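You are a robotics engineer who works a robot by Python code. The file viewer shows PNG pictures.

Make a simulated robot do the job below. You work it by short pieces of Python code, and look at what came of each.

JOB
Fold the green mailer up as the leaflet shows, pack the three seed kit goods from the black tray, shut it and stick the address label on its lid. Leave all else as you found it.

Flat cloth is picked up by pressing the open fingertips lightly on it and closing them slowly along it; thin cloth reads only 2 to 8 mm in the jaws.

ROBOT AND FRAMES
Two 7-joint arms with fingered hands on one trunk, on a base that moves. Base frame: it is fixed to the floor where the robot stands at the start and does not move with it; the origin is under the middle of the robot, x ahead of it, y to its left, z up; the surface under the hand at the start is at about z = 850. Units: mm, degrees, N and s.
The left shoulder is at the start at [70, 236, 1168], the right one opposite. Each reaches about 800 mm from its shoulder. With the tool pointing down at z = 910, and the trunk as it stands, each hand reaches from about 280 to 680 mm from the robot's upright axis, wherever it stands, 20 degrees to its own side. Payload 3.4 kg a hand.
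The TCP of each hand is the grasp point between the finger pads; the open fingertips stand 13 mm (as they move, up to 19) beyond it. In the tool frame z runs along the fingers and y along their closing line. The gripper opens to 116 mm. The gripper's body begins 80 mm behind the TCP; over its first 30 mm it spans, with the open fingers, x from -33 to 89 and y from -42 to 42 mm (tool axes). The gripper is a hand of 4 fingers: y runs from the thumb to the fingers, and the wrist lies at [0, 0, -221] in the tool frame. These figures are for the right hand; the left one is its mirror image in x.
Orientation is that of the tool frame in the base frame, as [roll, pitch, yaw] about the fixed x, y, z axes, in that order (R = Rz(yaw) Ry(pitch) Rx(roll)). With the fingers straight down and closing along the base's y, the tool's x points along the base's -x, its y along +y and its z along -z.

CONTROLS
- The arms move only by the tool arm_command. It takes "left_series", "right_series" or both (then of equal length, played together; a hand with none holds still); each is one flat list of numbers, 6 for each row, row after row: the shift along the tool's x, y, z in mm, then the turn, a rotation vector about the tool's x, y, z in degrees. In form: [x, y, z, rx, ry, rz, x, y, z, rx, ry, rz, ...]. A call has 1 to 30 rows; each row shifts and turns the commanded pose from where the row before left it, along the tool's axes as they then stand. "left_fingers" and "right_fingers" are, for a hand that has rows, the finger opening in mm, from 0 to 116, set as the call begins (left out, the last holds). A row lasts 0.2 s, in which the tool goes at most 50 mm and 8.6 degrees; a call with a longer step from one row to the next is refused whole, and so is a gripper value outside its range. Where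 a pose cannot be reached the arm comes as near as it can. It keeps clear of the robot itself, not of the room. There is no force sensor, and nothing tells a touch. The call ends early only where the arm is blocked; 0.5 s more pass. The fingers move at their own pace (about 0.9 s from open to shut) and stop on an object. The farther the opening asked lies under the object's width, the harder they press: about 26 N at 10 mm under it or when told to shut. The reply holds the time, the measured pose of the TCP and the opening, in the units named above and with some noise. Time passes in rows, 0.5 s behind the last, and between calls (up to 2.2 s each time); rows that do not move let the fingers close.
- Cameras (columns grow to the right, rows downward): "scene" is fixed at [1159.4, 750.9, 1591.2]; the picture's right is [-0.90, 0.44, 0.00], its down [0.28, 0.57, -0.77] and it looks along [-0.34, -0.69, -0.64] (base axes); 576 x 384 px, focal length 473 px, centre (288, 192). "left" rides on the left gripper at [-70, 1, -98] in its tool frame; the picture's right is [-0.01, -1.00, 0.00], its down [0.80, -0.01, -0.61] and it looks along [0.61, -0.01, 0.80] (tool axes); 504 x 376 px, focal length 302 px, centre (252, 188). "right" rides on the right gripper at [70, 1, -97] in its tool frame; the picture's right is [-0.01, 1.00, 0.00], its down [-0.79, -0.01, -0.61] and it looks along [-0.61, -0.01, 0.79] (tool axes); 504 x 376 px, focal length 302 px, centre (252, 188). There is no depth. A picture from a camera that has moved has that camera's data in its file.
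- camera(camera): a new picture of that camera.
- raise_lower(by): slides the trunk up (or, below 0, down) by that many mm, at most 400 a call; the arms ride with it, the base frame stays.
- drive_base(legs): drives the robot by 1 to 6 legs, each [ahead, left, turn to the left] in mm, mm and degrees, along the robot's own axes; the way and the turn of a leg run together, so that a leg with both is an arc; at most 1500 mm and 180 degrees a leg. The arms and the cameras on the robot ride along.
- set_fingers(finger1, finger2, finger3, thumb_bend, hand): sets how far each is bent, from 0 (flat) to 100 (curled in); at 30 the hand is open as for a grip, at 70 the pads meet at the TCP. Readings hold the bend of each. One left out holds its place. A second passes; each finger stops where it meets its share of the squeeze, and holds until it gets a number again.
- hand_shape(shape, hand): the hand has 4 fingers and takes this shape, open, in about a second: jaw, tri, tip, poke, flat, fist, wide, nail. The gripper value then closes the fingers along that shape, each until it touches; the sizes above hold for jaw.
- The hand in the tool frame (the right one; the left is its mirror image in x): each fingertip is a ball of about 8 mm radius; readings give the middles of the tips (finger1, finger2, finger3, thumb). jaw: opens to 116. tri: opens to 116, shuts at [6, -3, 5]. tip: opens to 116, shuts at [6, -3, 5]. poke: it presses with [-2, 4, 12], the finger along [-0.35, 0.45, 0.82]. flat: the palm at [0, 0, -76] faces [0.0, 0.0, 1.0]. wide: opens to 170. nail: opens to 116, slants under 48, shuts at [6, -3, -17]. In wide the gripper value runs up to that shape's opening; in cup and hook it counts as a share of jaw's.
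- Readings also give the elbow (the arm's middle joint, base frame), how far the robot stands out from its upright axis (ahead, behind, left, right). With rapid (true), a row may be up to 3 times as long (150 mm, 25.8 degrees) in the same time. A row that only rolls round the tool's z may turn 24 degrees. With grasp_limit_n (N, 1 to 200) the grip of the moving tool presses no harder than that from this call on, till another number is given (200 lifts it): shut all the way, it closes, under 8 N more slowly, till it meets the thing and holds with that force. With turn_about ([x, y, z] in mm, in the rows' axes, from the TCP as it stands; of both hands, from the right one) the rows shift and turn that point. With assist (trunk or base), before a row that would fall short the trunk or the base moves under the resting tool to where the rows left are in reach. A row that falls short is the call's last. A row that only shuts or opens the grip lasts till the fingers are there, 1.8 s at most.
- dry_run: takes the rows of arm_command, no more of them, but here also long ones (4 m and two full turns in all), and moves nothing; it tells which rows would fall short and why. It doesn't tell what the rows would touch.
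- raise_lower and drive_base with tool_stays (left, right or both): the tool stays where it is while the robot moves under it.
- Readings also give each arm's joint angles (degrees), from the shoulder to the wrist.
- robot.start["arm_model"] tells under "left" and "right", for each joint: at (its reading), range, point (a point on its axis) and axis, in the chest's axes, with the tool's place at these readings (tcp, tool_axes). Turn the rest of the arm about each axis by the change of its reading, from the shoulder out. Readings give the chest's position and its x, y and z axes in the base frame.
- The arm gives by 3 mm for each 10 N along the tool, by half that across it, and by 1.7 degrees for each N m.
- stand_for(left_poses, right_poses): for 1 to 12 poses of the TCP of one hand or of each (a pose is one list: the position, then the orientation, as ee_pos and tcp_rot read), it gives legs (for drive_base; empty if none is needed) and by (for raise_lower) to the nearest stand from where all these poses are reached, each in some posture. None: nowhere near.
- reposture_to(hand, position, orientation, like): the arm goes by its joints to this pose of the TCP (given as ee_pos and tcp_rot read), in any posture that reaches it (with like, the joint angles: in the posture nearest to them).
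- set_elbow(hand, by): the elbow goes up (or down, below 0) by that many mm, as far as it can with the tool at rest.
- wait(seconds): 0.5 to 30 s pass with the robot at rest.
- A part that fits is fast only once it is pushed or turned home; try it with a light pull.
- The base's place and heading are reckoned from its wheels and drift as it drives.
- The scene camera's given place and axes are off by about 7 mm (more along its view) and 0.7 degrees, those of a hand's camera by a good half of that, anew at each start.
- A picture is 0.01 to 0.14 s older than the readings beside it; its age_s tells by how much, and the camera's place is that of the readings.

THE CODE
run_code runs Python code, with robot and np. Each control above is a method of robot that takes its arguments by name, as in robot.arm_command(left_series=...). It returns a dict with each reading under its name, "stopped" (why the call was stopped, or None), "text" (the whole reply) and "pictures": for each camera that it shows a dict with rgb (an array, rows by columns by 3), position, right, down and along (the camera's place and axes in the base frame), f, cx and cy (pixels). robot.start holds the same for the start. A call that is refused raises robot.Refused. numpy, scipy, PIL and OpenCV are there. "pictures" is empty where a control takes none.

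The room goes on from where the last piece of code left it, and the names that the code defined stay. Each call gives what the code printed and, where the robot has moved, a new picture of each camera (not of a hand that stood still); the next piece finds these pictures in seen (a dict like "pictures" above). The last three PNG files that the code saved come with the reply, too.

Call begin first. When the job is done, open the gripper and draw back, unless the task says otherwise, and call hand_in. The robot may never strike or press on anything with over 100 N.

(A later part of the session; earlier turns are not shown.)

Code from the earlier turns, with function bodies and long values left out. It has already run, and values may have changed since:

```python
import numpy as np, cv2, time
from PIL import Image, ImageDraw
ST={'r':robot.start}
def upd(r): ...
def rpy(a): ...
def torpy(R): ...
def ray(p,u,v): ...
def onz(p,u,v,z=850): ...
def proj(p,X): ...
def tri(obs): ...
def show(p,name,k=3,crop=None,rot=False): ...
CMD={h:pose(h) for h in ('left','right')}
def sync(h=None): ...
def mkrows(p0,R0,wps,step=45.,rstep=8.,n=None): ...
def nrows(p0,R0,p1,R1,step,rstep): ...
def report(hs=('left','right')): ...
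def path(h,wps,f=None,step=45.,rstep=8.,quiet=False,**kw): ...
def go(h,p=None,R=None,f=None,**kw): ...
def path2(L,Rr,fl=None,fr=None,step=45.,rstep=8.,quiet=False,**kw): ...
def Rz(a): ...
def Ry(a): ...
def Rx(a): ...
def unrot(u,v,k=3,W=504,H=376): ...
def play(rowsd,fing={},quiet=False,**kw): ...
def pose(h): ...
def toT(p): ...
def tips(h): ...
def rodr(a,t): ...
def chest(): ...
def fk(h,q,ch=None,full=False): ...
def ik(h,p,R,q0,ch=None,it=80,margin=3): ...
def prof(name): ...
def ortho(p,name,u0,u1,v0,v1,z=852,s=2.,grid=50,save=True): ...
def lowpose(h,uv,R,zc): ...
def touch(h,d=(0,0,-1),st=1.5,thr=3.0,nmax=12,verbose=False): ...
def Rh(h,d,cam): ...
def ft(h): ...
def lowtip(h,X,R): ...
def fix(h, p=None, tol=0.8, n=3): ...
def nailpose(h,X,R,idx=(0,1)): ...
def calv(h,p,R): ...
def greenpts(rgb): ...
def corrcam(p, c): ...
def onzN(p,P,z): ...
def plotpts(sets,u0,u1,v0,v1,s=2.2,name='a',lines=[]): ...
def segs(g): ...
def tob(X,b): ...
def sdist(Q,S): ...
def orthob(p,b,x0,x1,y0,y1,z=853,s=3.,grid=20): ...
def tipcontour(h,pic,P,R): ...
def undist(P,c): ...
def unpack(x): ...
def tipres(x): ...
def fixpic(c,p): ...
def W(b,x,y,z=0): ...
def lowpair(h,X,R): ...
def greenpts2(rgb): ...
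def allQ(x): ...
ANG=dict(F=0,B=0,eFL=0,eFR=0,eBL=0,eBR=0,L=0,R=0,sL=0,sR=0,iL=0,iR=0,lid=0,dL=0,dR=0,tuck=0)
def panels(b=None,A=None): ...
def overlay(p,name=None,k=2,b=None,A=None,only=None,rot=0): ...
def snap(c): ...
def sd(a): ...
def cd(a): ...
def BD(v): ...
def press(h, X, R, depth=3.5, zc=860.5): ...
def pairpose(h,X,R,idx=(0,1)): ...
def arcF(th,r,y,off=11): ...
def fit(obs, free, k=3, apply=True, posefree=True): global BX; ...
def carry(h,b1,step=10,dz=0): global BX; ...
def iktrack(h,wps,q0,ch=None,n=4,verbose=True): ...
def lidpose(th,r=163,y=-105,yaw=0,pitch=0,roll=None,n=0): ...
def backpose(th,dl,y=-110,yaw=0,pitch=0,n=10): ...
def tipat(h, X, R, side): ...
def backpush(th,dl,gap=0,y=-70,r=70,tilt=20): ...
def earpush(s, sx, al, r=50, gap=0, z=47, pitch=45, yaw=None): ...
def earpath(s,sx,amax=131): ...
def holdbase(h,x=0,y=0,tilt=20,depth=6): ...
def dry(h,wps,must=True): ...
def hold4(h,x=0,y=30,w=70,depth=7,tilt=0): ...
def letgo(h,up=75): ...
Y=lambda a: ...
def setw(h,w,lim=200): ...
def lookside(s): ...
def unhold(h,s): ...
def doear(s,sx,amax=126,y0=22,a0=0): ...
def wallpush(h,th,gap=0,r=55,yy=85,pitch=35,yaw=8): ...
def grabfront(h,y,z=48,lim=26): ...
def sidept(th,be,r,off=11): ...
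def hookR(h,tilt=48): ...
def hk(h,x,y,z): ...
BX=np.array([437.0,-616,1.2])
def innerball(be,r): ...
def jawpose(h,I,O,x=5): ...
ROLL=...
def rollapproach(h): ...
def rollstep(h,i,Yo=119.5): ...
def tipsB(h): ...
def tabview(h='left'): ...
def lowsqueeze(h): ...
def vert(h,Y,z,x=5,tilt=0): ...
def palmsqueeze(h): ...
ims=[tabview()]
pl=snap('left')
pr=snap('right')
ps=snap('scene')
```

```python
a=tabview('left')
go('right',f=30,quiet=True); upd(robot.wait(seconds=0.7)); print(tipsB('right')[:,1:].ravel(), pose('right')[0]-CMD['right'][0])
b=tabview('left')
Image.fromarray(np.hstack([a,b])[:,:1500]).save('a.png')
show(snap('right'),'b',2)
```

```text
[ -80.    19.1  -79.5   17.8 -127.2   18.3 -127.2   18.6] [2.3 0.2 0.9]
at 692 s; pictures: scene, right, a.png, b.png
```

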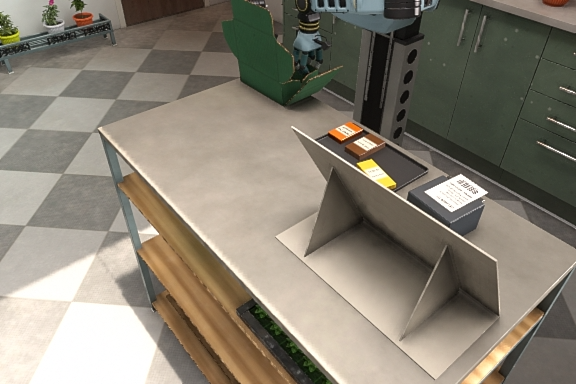

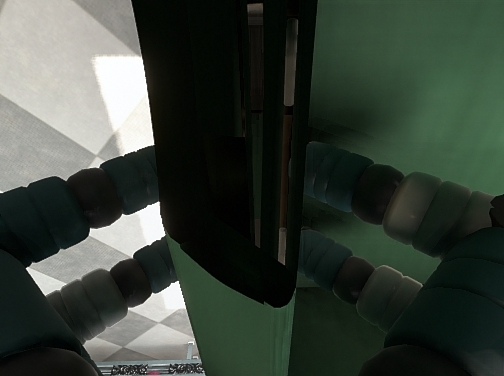

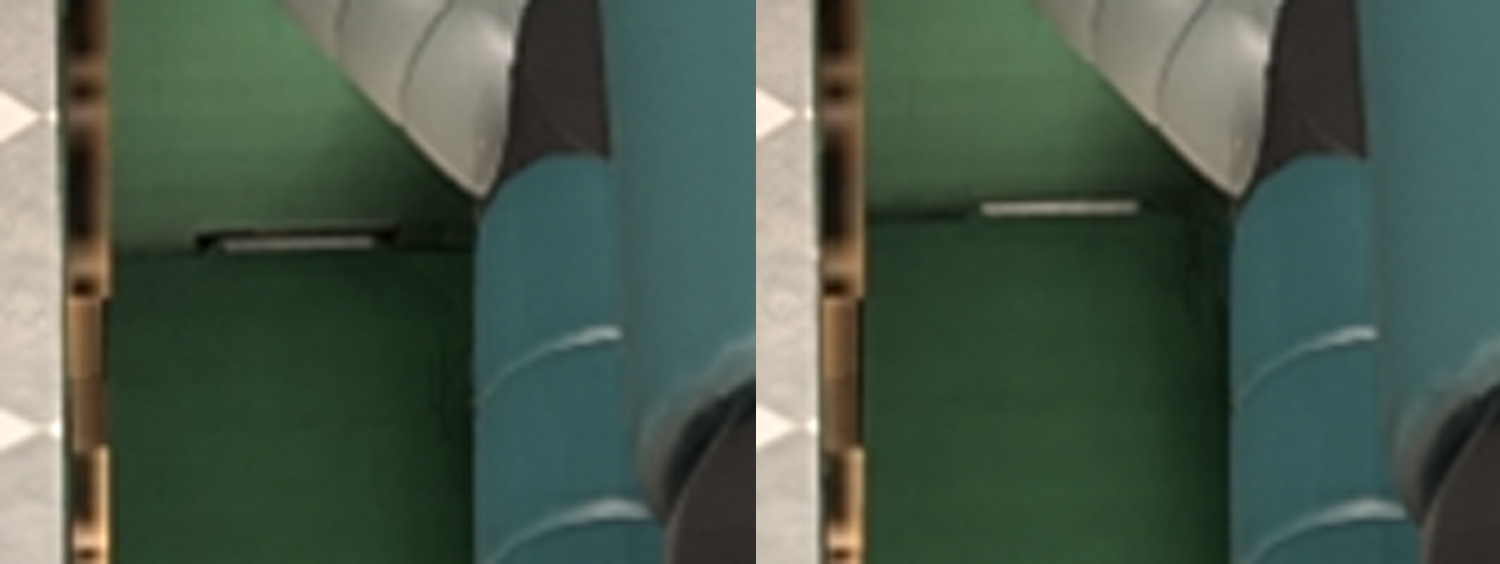

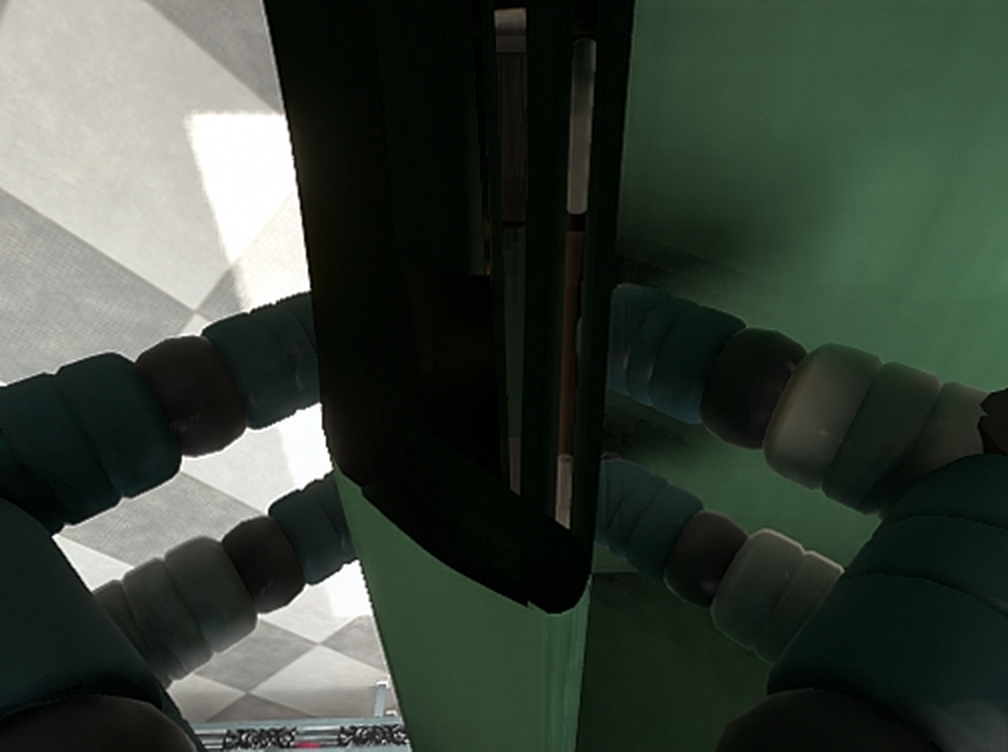

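```python
def rview(k=4,box=(200,0,340,320),gain=3.0):
    p=snap('right'); im=p['rgb'][box[1]:box[3],box[0]:box[2]].astype(float)/255
    im=(np.clip(im*gain,0,1)**0.6*255).astype(np.uint8)
    return cv2.resize(im,None,fx=k,fy=k,interpolation=cv2.INTER_CUBIC)
ims=[rview(3)]; tv=[tabview()[150:350]]
for w in (16,0):
    go('right',f=w,quiet=True); upd(robot.wait(seconds=0.7)); print(tipsB('right')[:,1:].ravel(), pose('right')[0]-CMD['right'][0],ST['r']['right_gripper_width'])
    ims.append(rview(3)); tv.append(tabview()[150:350])
Image.fromarray(np.hstack(ims)).save('a.png'); Image.fromarray(np.vstack(tv)).save('b.png')
```

```text
[ -87.8   19.   -87.7   18.2 -120.7   18.3 -119.4   18. ] [1.9 0.2 1. ] 16.3
[ -94.4   17.6  -93.3   17.9 -111.9   17.5 -112.6   17.5] [ 1.  -0.9 -1.1] 4.8
at 697 s; pictures: scene, right, a.png, b.png
```

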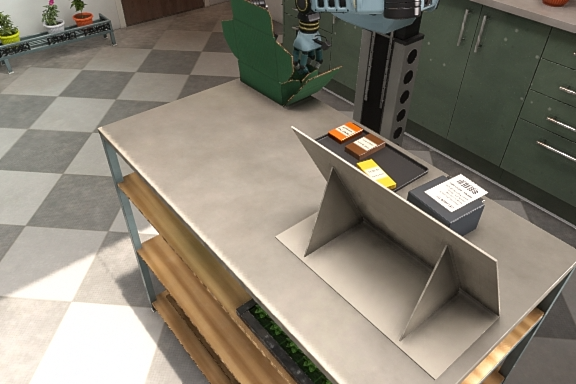

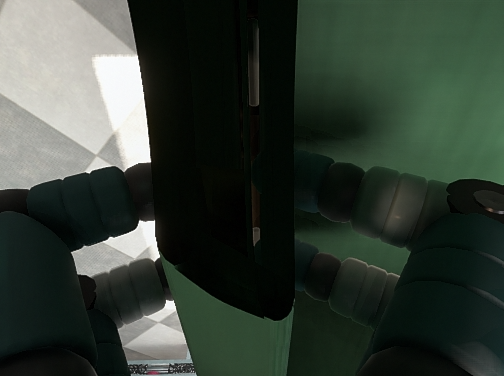

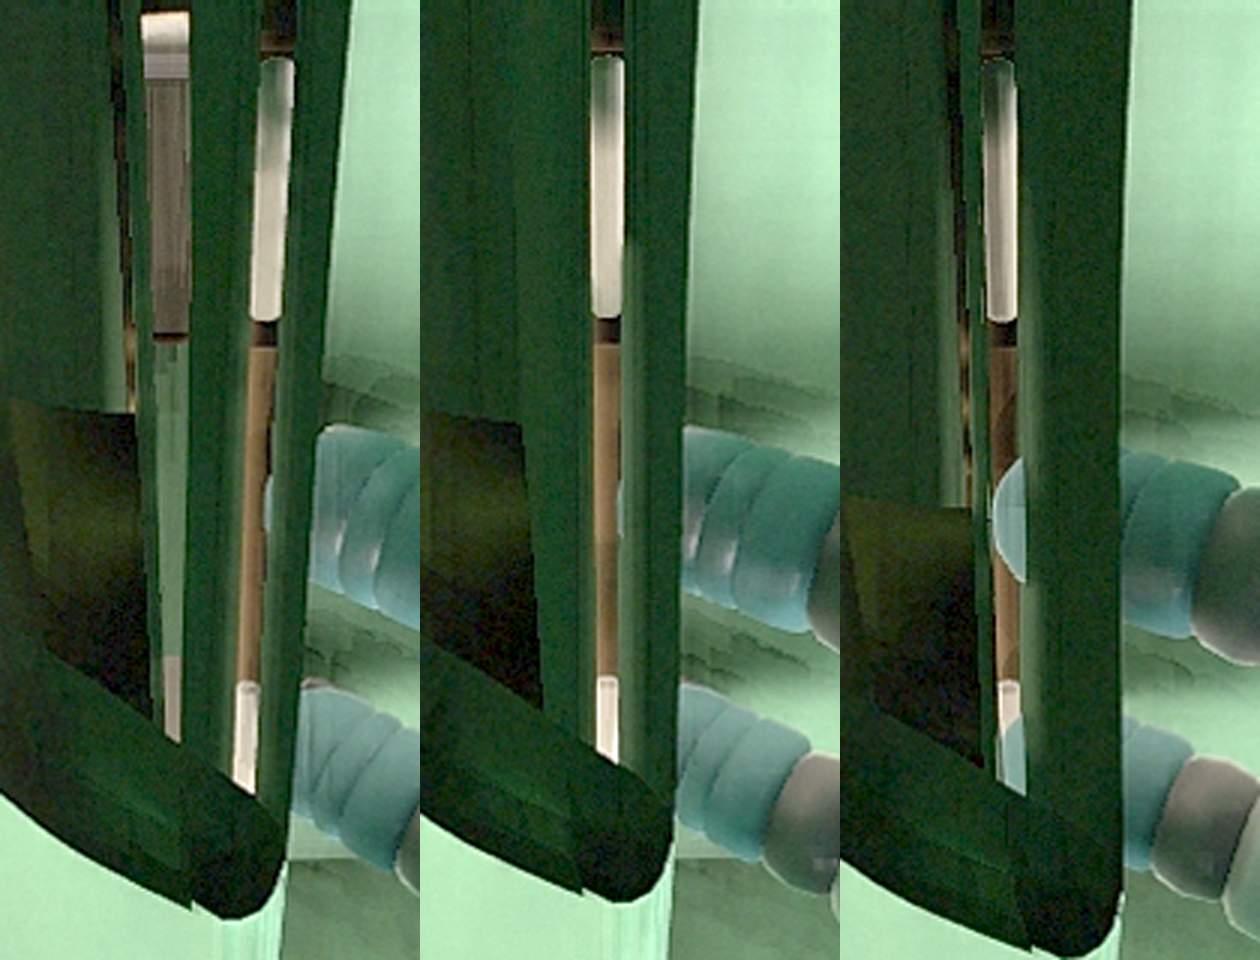

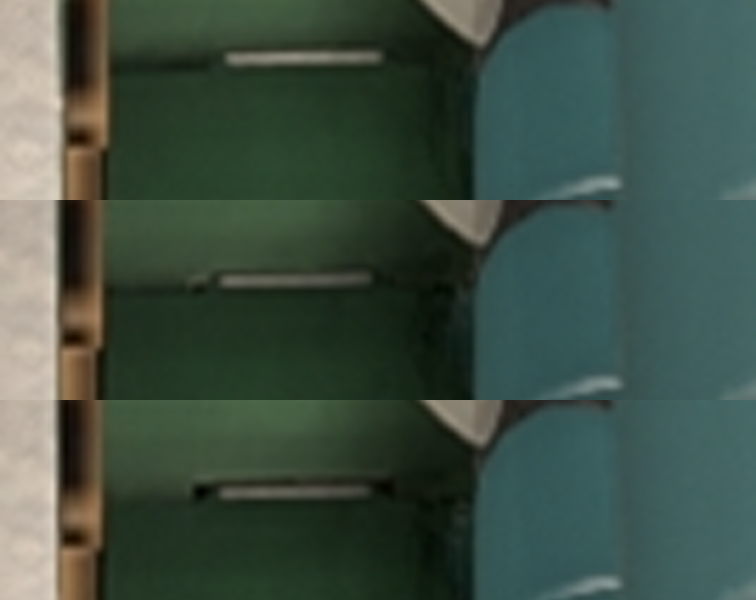

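```python
go('right',f=10,quiet=True); upd(robot.wait(seconds=0.7)); print(tipsB('right')[:,1:].ravel(), pose('right')[0]-CMD['right'][0],ST['r']['right_gripper_width'])
ims=[rview(3,(130,0,330,376))]; tv=[tabview()[150:350]]
for dz in (-4,-4):
    go('right',CMD['right'][0]+[0,0,dz],step=2,quiet=True); upd(robot.wait(seconds=0.5)); print(tipsB('right')[:,1:].ravel(), pose('right')[0]-CMD['right'][0],pose('right')[0],ST['r']['right_gripper_width'])
    ims.append(rview(3,(130,0,330,376))); tv.append(tabview()[150:350])
Image.fromarray(np.hstack(ims)).resize((1440,902)).save('a.png'); Image.fromarray(np.vstack(tv)).save('b.png')
```

```text
[ -89.9   21.7  -88.8   21.8 -113.5   21.5 -113.5   21.6] [1.5 0.6 2.6] 10.2
[ -90.4   19.   -89.2   17.7 -114.1   18.8 -114.    18.9] [1.1 0.1 3.9] [ 445.2 -719.8  849.9] 10.3
[ -91.9   18.9  -90.7   17.7 -115.4   19.8 -115.5   18.8] [ 1.8 -1.4  7.8] [ 445.9 -721.3  849.8] 10.3
at 701 s; pictures: scene, right, a.png, b.png
```

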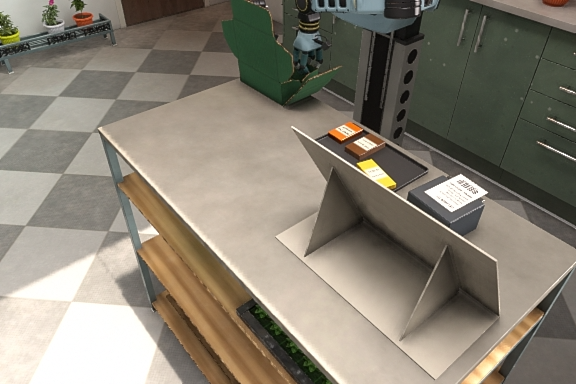

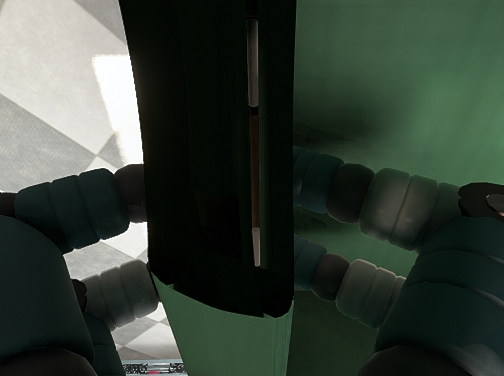

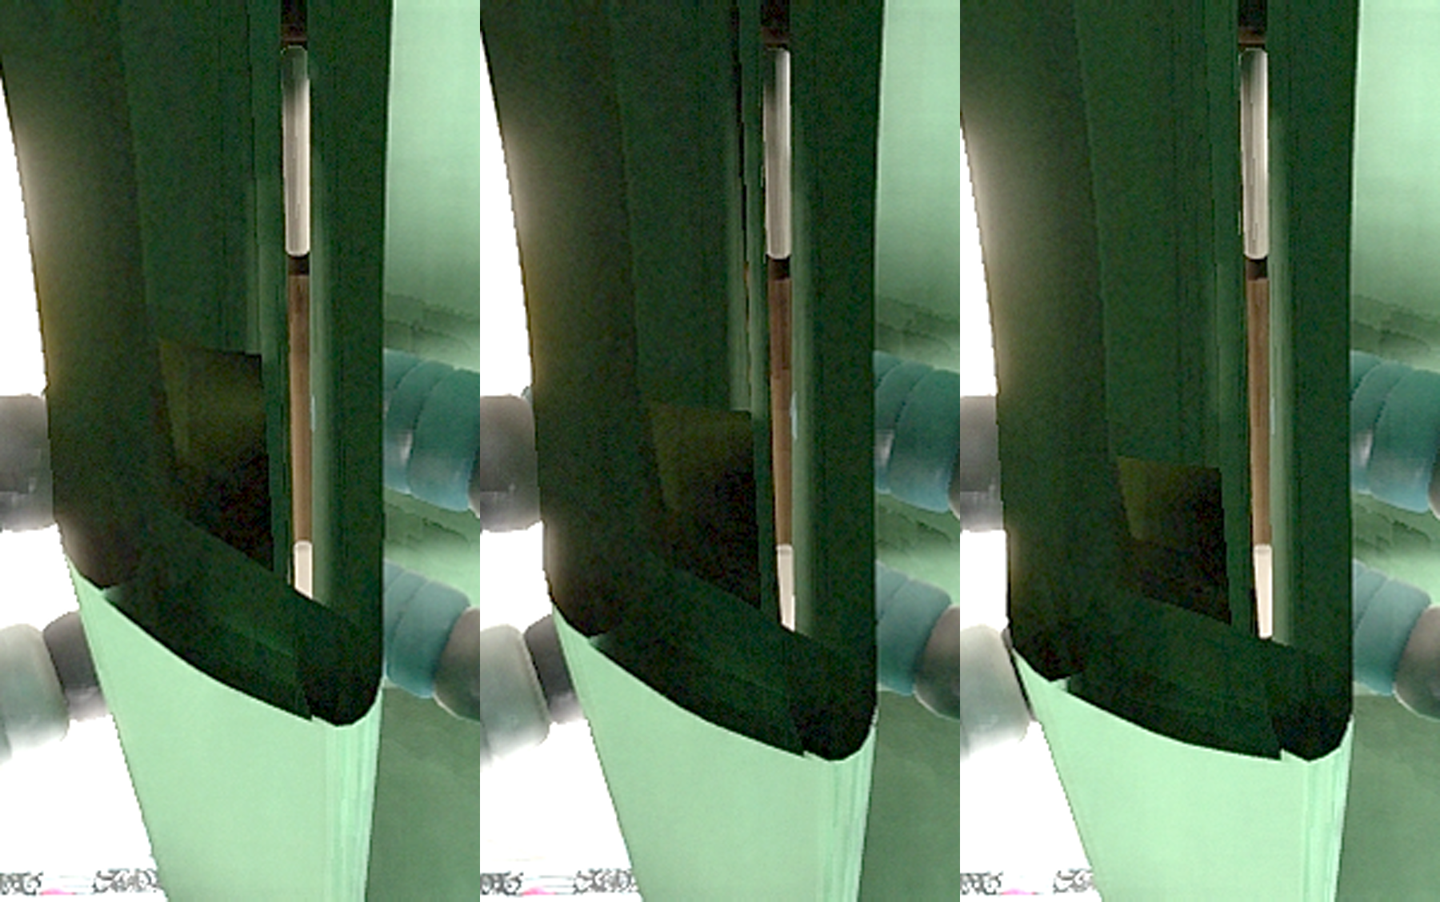

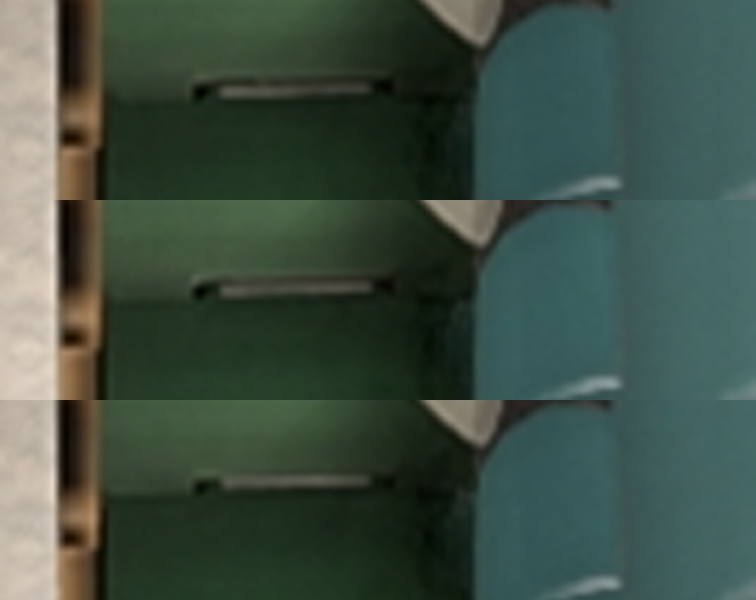

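```python
ims=[]; tv=[]
for dz in (-2.5,-2.5):
    go('right',CMD['right'][0]+[0,0,dz],step=2,quiet=True); upd(robot.wait(seconds=0.5)); print(tipsB('right')[:,1:].ravel(), pose('right')[0]-CMD['right'][0],pose('right')[0],ST['r']['right_gripper_width'])
    ims.append(rview(3,(130,0,330,376))); tv.append(tabview()[150:350])
Image.fromarray(np.hstack(ims)).save('a.png'); Image.fromarray(np.vstack(tv)).save('b.png')
```

```text
[ -91.7   18.6  -91.9   18.4 -115.1   19.5 -114.9   17.3] [ 2.1 -1.1 10. ] [ 446.3 -720.9  849.5] 8.9
[ -90.7   18.3  -90.    18.3 -113.1   19.3 -114.6   18.9] [ 1.5  1.  12.3] [ 445.7 -718.8  849.3] 9.0
at 704 s; pictures: scene, a.png, b.png
```

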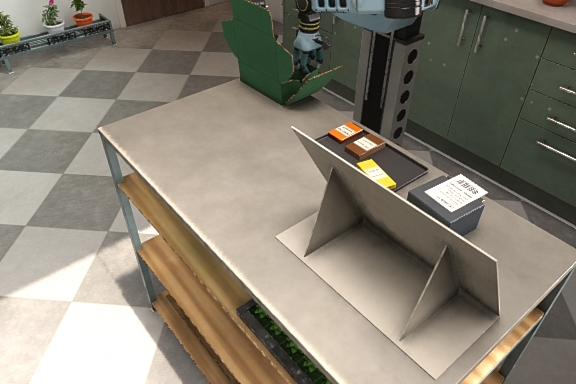

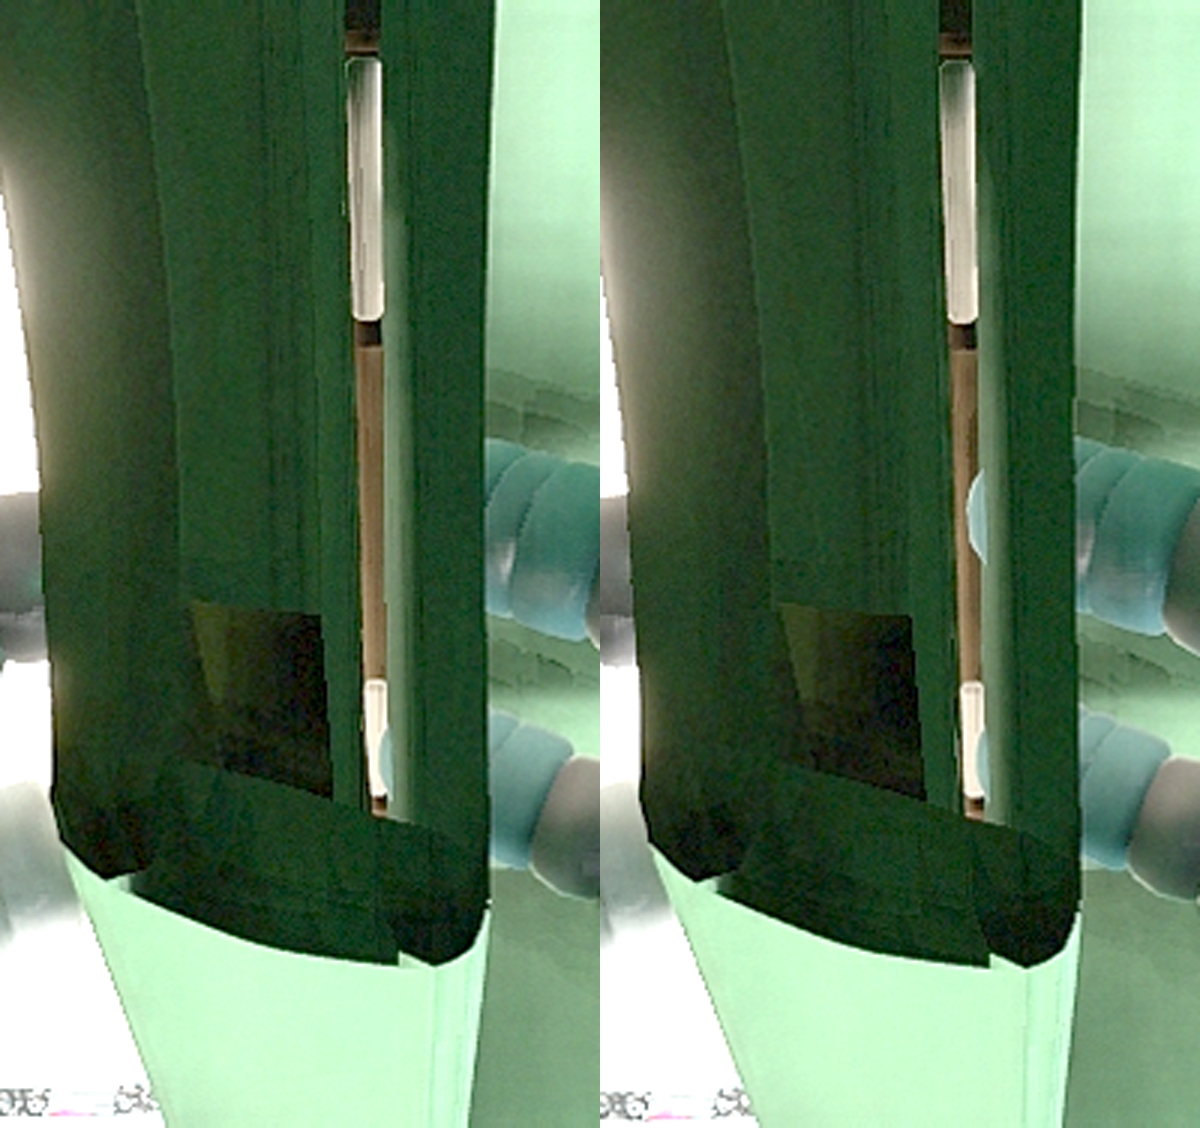

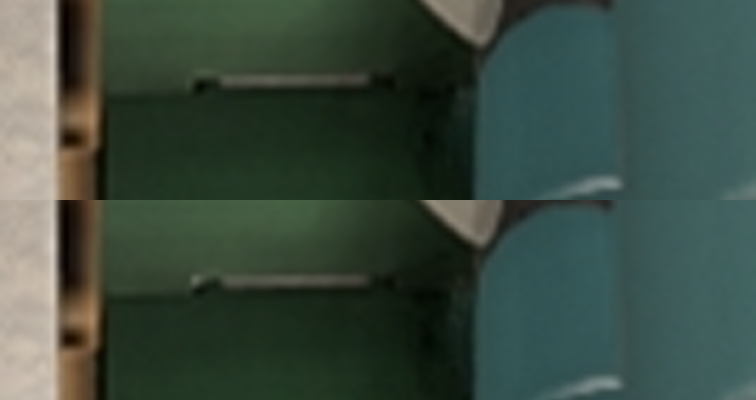

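```python
ims=[]; tv=[]
go('right',CMD['right'][0]+[0,0,3],step=2,quiet=True)
go('right',f=28,quiet=True); upd(robot.wait(seconds=0.7)); print(tipsB('right')[:,1:].ravel(), pose('right')[0]-CMD['right'][0])
ims.append(rview(3,(130,0,330,376))); tv.append(tabview()[150:350])
go('right',CMD['right'][0]+[0,0,15],step=2,quiet=True); upd(robot.wait(seconds=0.7)); print(tipsB('right')[:,1:].ravel(), pose('right')[0]-CMD['right'][0])
ims.append(rview(3,(130,0,330,376))); tv.append(tabview()[150:350])
Image.fromarray(np.hstack(ims)).save('a.png'); Image.fromarray(np.vstack(tv)).save('b.png')
```

```text
[ -82.3   17.9  -80.8   16.4 -125.5   17.1 -125.    17.8] [1.5 1.  9.5]
[ -83.5   22.3  -81.8   20.7 -126.5   21.9 -126.2   22.7] [ 0.2 -0.3 -0.9]
at 709 s; pictures: scene, right, a.png, b.png
```

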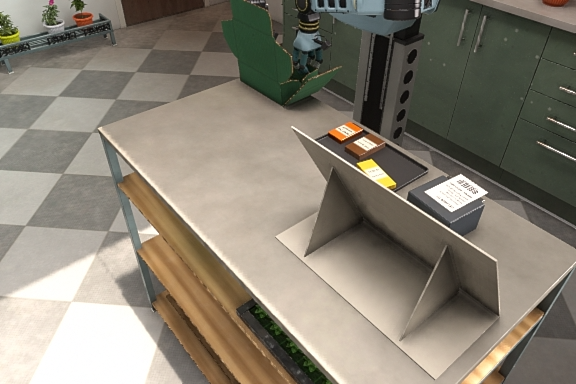

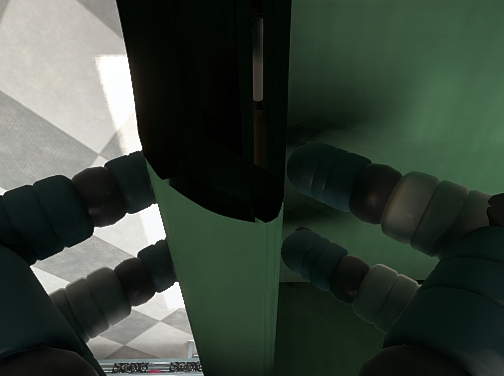

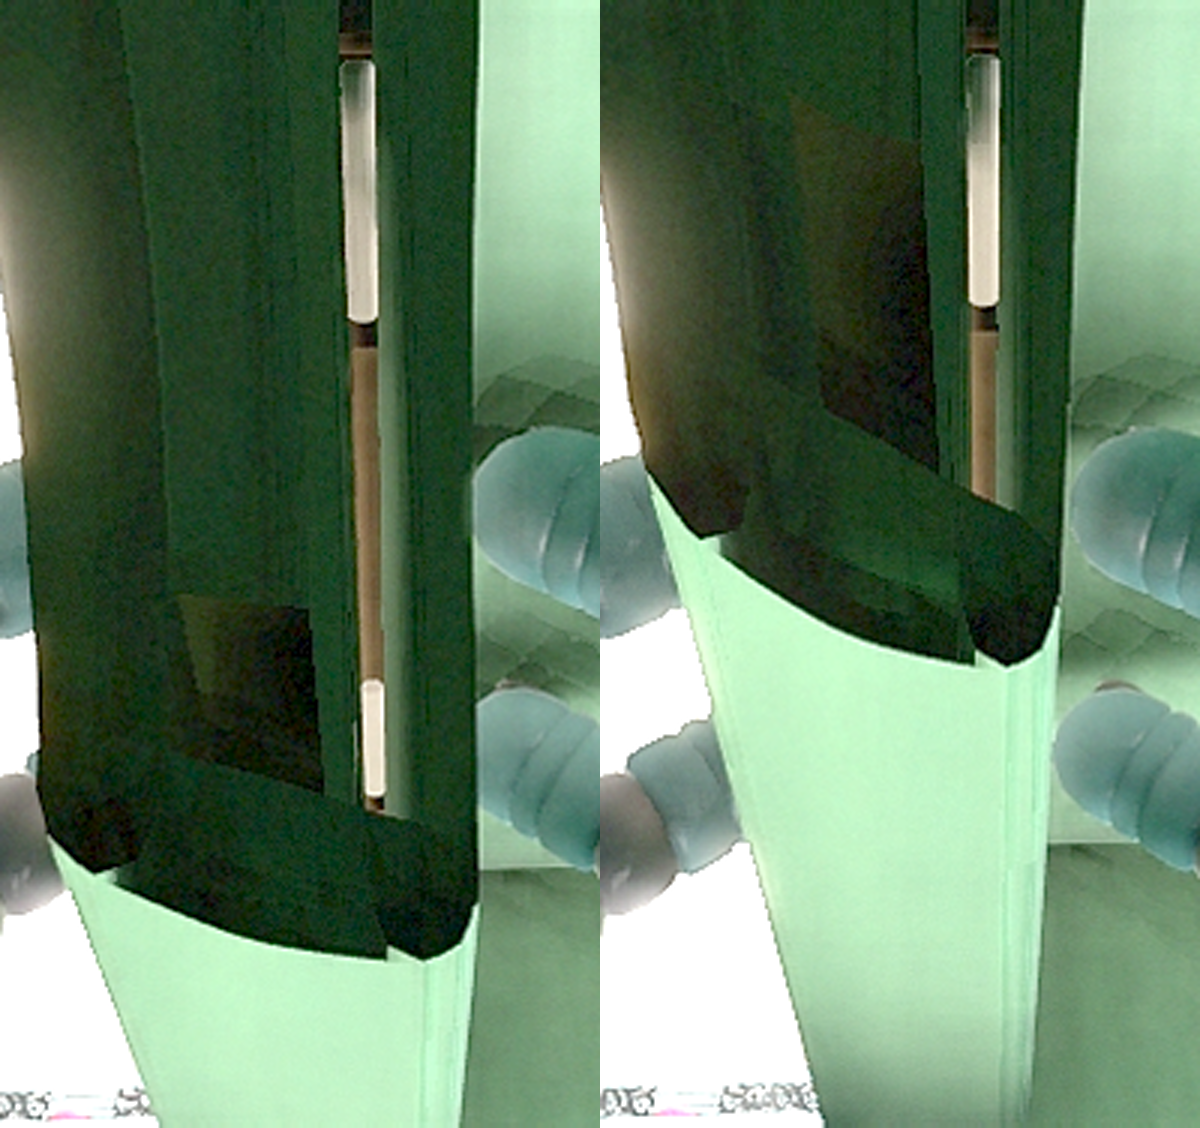

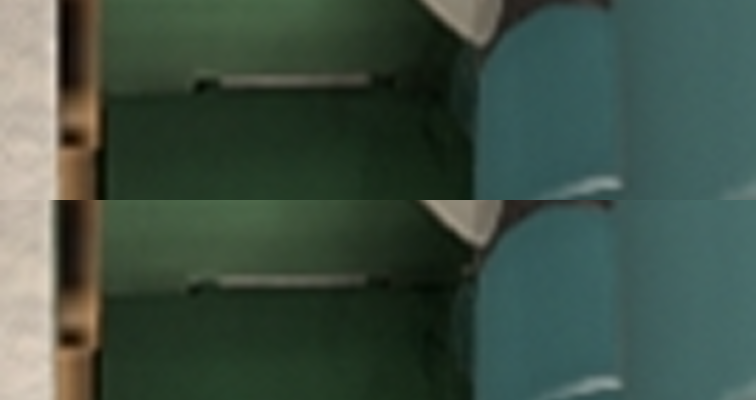

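```python
tv=[]
go('right',f=44,quiet=True); upd(robot.wait(seconds=0.5)); tv.append(tabview()[150:350])
go('right',CMD['right'][0]+[0,0,110],step=15,quiet=True); tv.append(tabview()[150:350])
upd(robot.wait(seconds=8)); tv.append(tabview()[150:350])
Image.fromarray(np.vstack(tv)).save('b.png'); show(snap('right'),'a',2)
```

```text
at 720 s; pictures: scene, right, b.png, a.png
```

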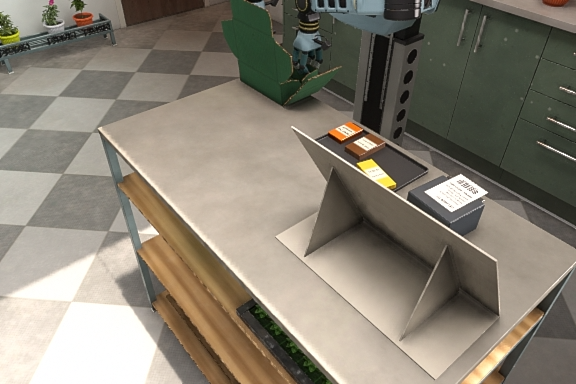

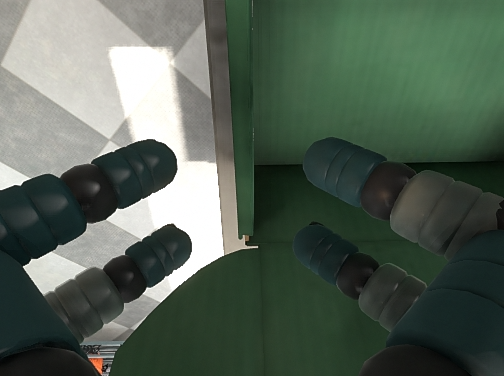

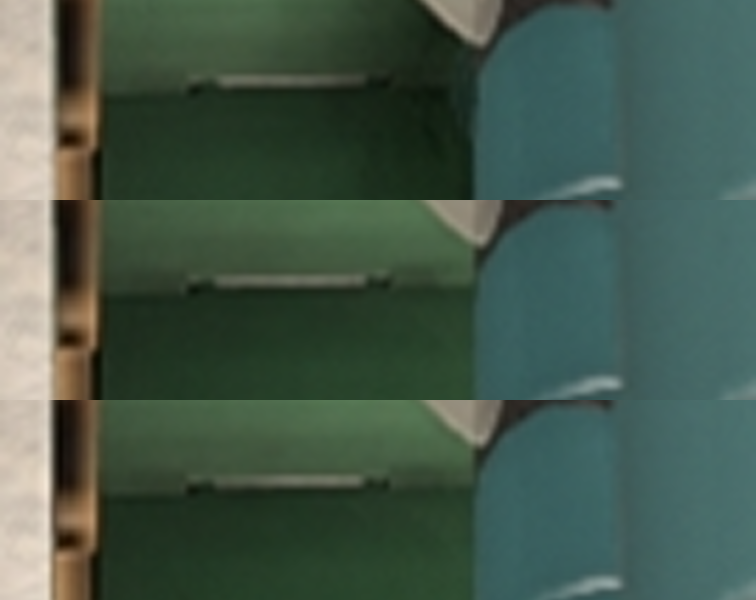

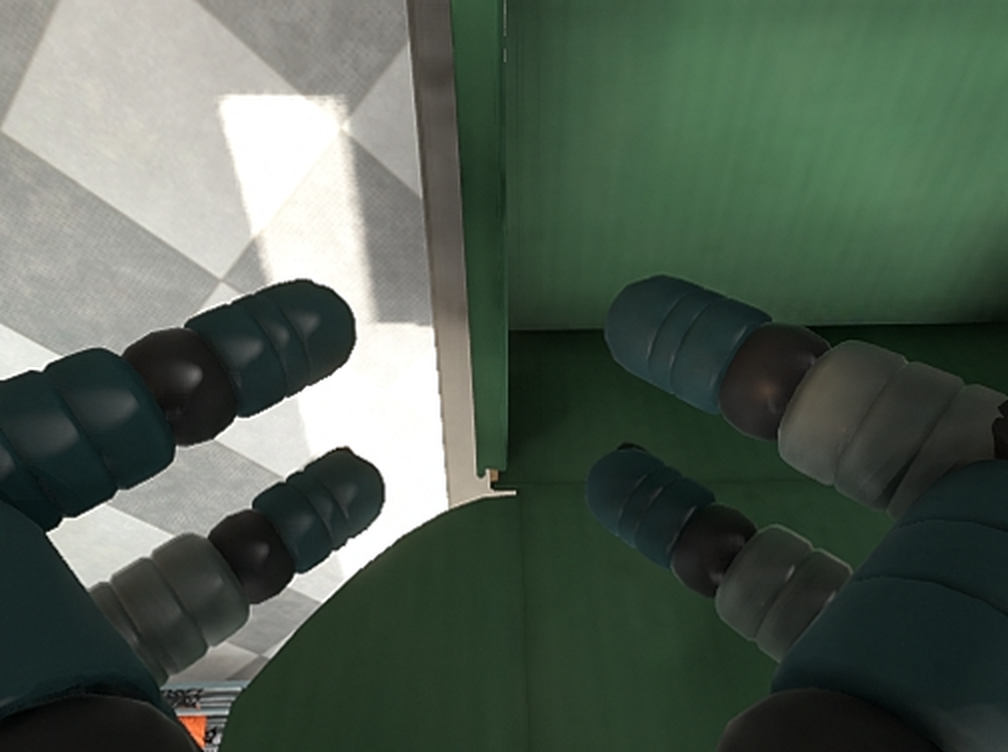

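```python
upd(robot.hand_shape(shape='jaw',hand='right'))
go('left',f=24,quiet=True); upd(robot.wait(seconds=0.5)); go('left',CMD['left'][0]+[0,0,100],step=20,grasp_limit_n=200)
show(snap('left'),'a',2)
```

```text
 left: p=[ 365.6 -562.2 1001.2] err=[ 0.  -0.1  1.4] rerr=[ 0.  -0.  -0.1] w=23.6 q=[113.8  29.9 -95.6 115.9 -70.3  86.8  85.2]
at 724 s; pictures: scene, right, left, a.png
```

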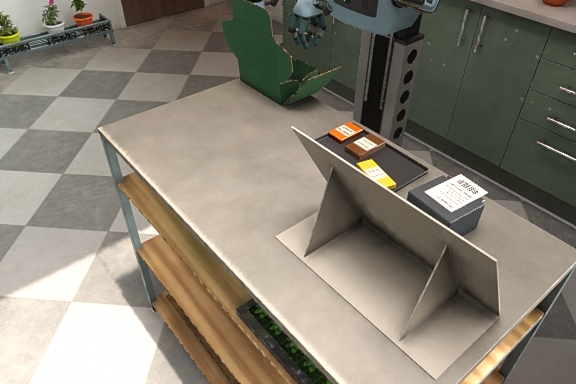

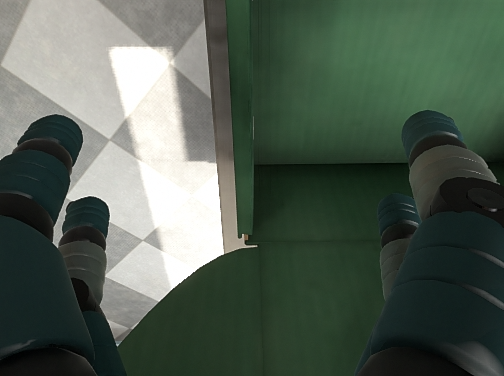

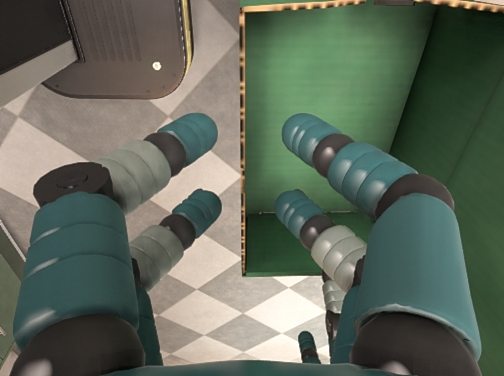

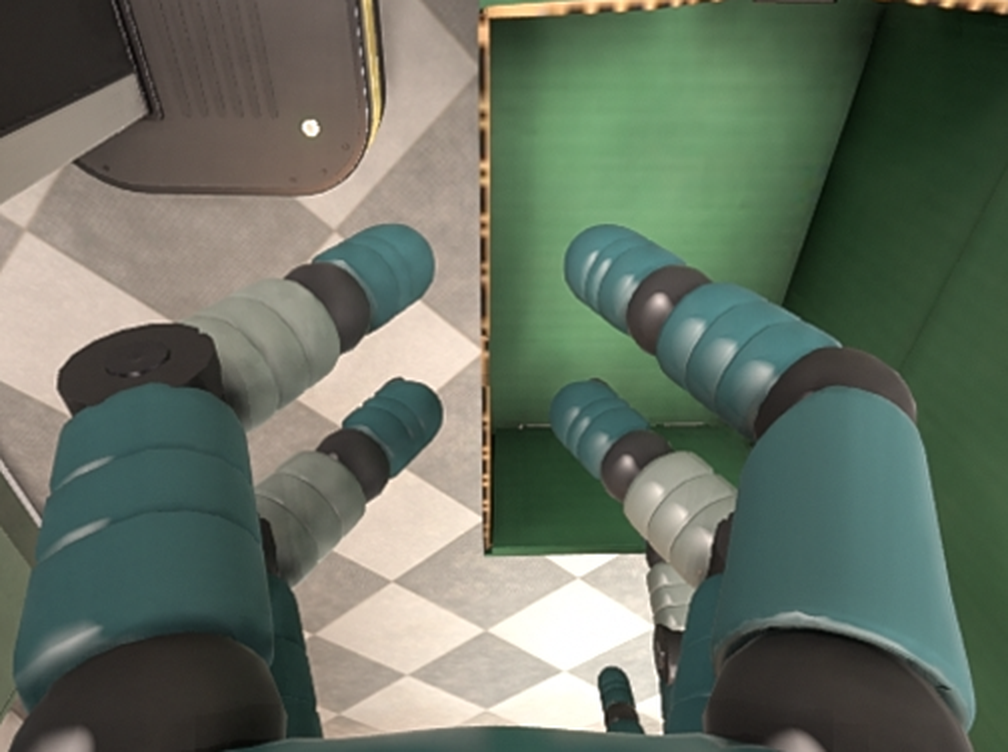

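```python
go('left',CMD['left'][0]+[0,0,45],quiet=True)
wps=[(W(BX,-40,250,200),CMD['left'][1])]; dry('left',wps); path('left',wps)
Rg=Rh('right',BD((0,0,-1)),BD((0,-1,0)))
setw('right',40)
wps=[(W(BX,-30,-110,150),CMD['right'][1]),(W(BX,-73,-55,150),Rg)]; dry('right',wps); path('right',wps)
setw('right',116)
pr=snap('right'); pl=snap('left'); overlay(pr,'a',2.5); overlay(pl,'b',2.5)
```

```text
left: p=[ 389.7 -365.4 1048.1] err=[-2.1  1.5 -1.9] rerr=[-0.2  0.1 -0.2] w=23.9 q=[118.7  65.  -95.  118.6 -70.3 101.5  55.8]
 right: p=[ 366.2 -671.3  999.2] err=[ 1.   1.2 -0.8] rerr=[-0.2 -0.   0. ] w=40.6 q=[ 99.   32.5 -83.2 116.9 -78.1  97.   84.8]
at 733 s; pictures: scene, right, left, a.png, b.png
```

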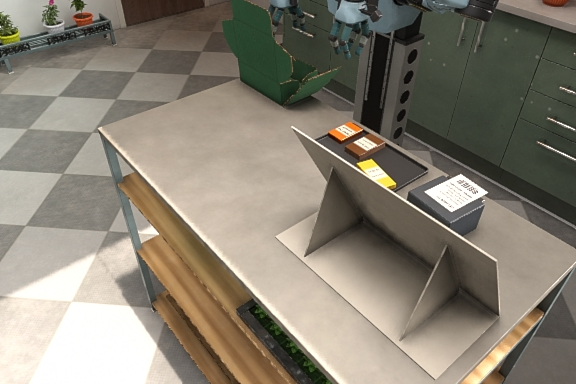

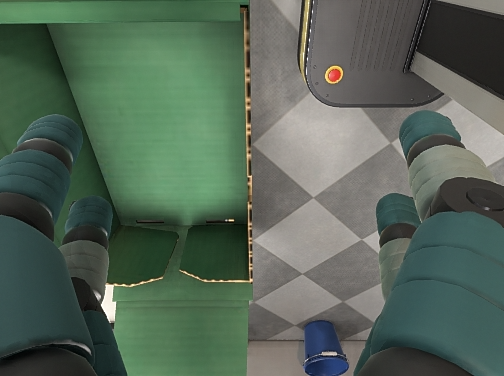

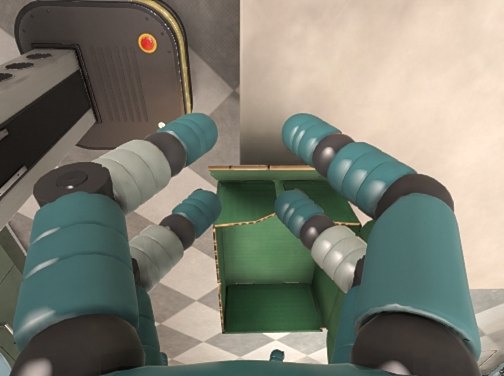

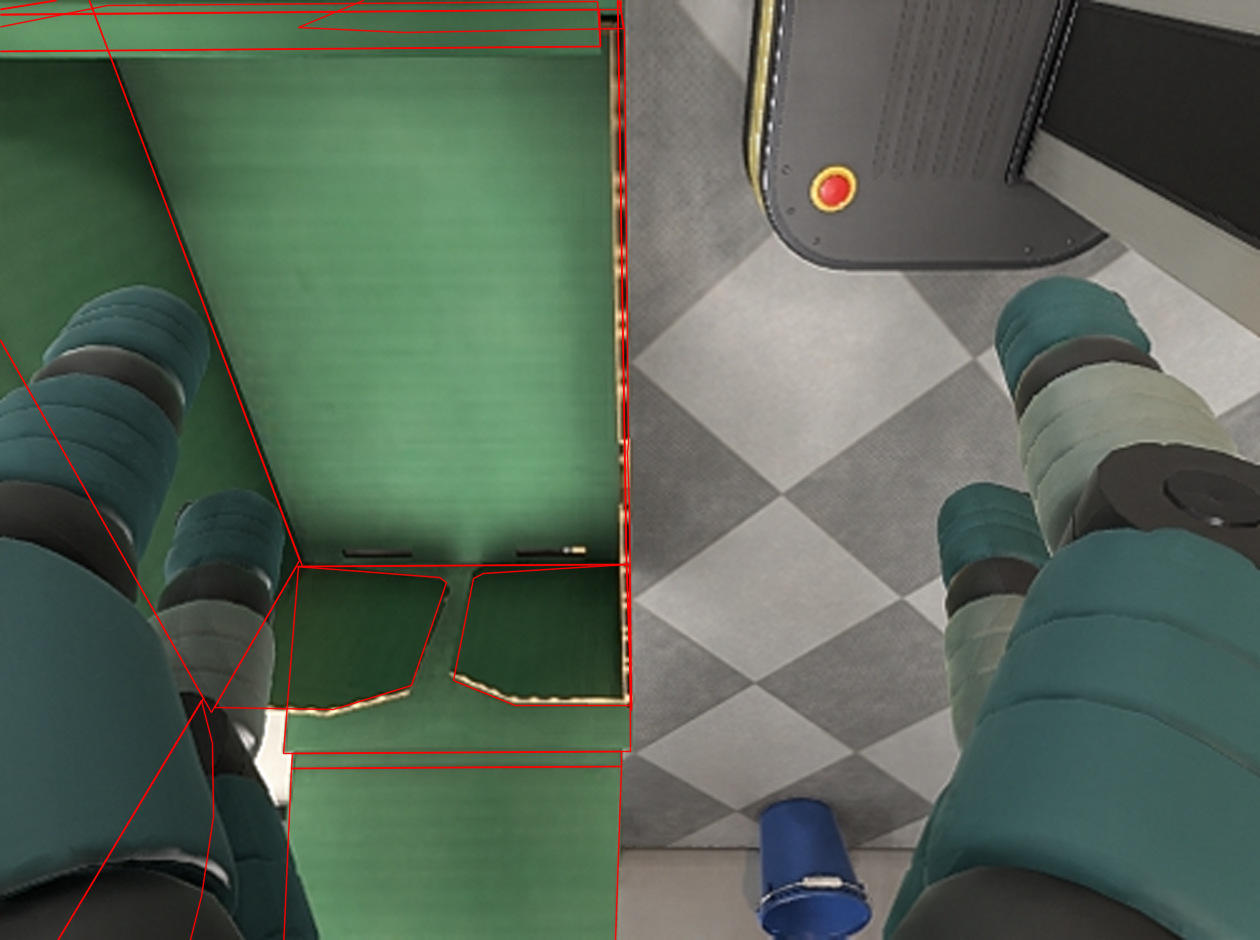

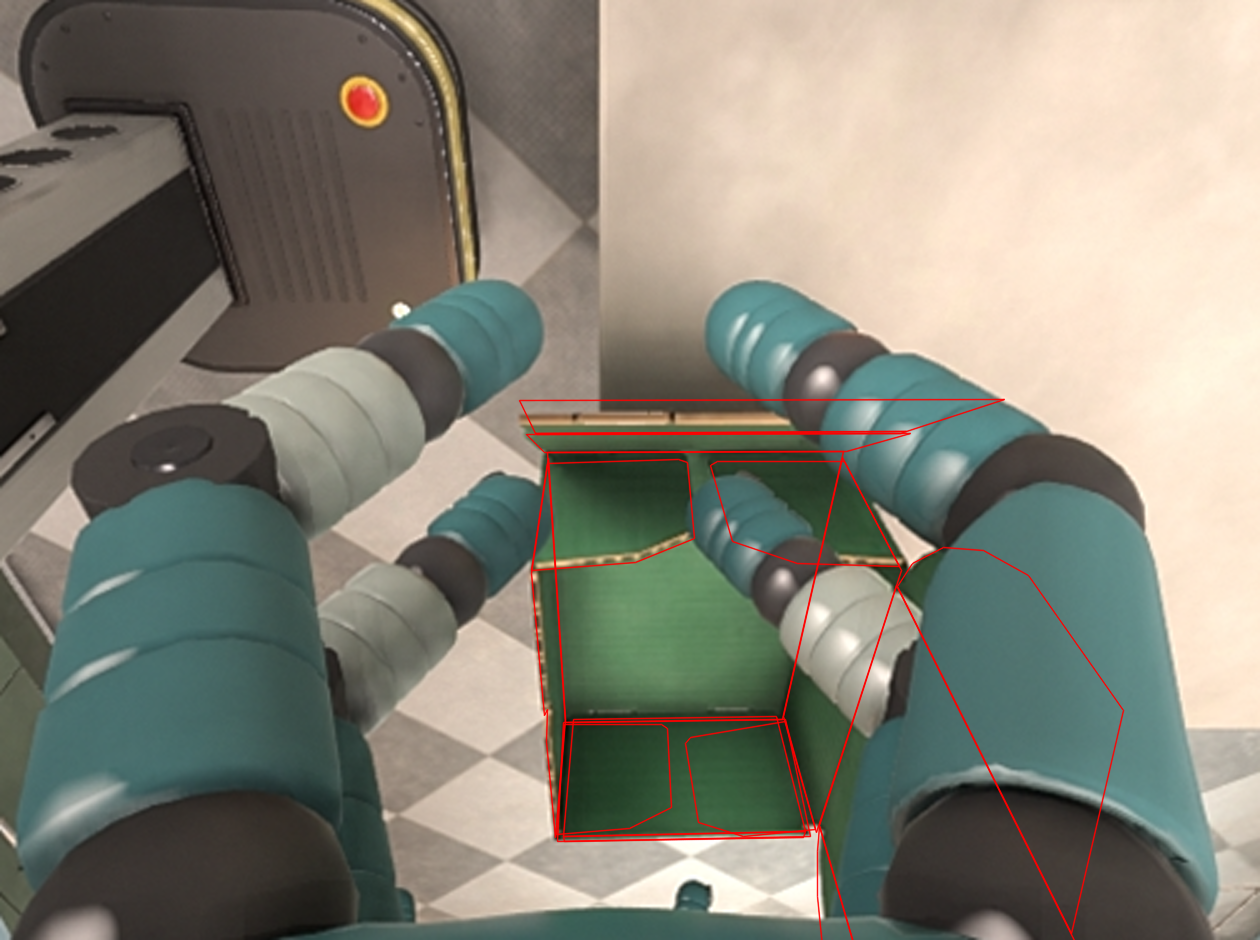

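```python
BX[0]+=0.8; ANG['L']=51
grabfront('right',-55)
h='left'; wp,w=rollapproach(h); print(w,[tob(np.array([p]),BX)[0].round(1).tolist()+[round(p[2]-850,1)] for p,R in wp])
pre=(wp[0][0]+BD((0,35,15)),wp[0][1])
wps=[(W(BX,-10,300,200),pre[1]),pre]
dry(h,wps+wp+[jawpose(h,innerball(*ROLL[i][:2]),(119.5,ROLL[i][2]))[0] for i in (2,4,6,8)]+[vert(h,94,15)],must=False)
```

```text
grab [ 0.5 -1.8  0.9] 0.3
80.81457059560252 [[5.0, 249.5, np.float64(51.8)], [5.0, 223.1, np.float64(76.6)], [5.0, 186.9, np.float64(96.5)], [5.0, 147.2, np.float64(104.0)], [5.0, 114.3, np.float64(100.9)], [5.0, 100.7, np.float64(94.9)]]
at 740 s; pictures: scene, right
```

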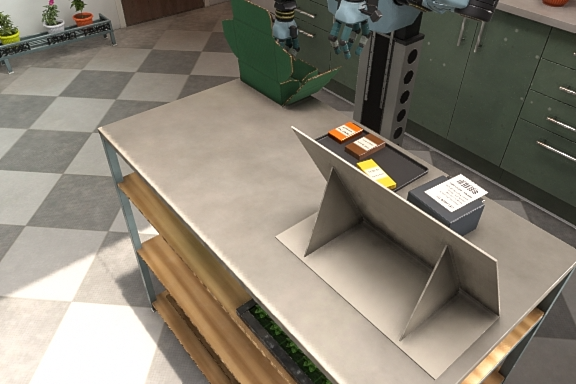

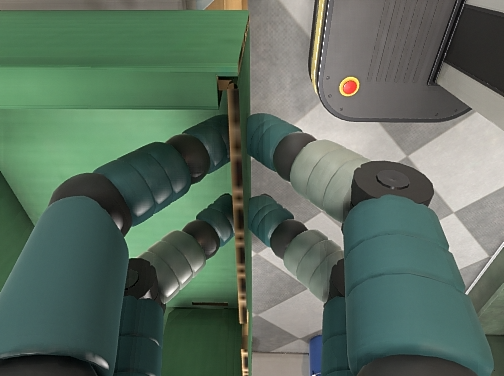

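```python
h='left'
I0=innerball(45,58); O0=np.array([119.5,50]); dd=O0-I0; dn=dd/np.linalg.norm(dd)
def ipose(I,w): I=np.array(I,float); return jawpose(h,I,I+dn*(w+16))[0]
setw(h,50)
P0=ipose((228,102),50)
wps=[(W(BX,-10,290,200),P0[1]),(P0[0]+[0,0,70],P0[1])]
dry(h,wps+[P0]); path(h,wps)
go(h,*P0,step=15); print(tipsB(h))
pl=snap('left'); overlay(pl,'a',2); show(snap('scene'),'b',4,(220,0,420,160))
```

```text
left: p=[ 436.4 -366.6  997.8] err=[-1.2  1.2  2.4] rerr=[-0.   0.2 -0.2] w=49.9 q=[  95.4   81.2 -101.6   99.3  -28.3   70.6   93.3]
 left: p=[ 438.8 -368.7  925.3] err=[ 1.2 -0.9 -0.1] rerr=[-0.2  0.2 -0.2] w=49.9 q=[  86.5   78.1 -104.4   95.8  -26.5   65.5   82.3]
[[-12.6 227.4 102.6]
 [ 25.  227.4 102.5]
 [ 24.8 258.8  44.1]
 [-13.3 258.4  43.7]]
at 747 s; pictures: scene, left, a.png, b.png
```

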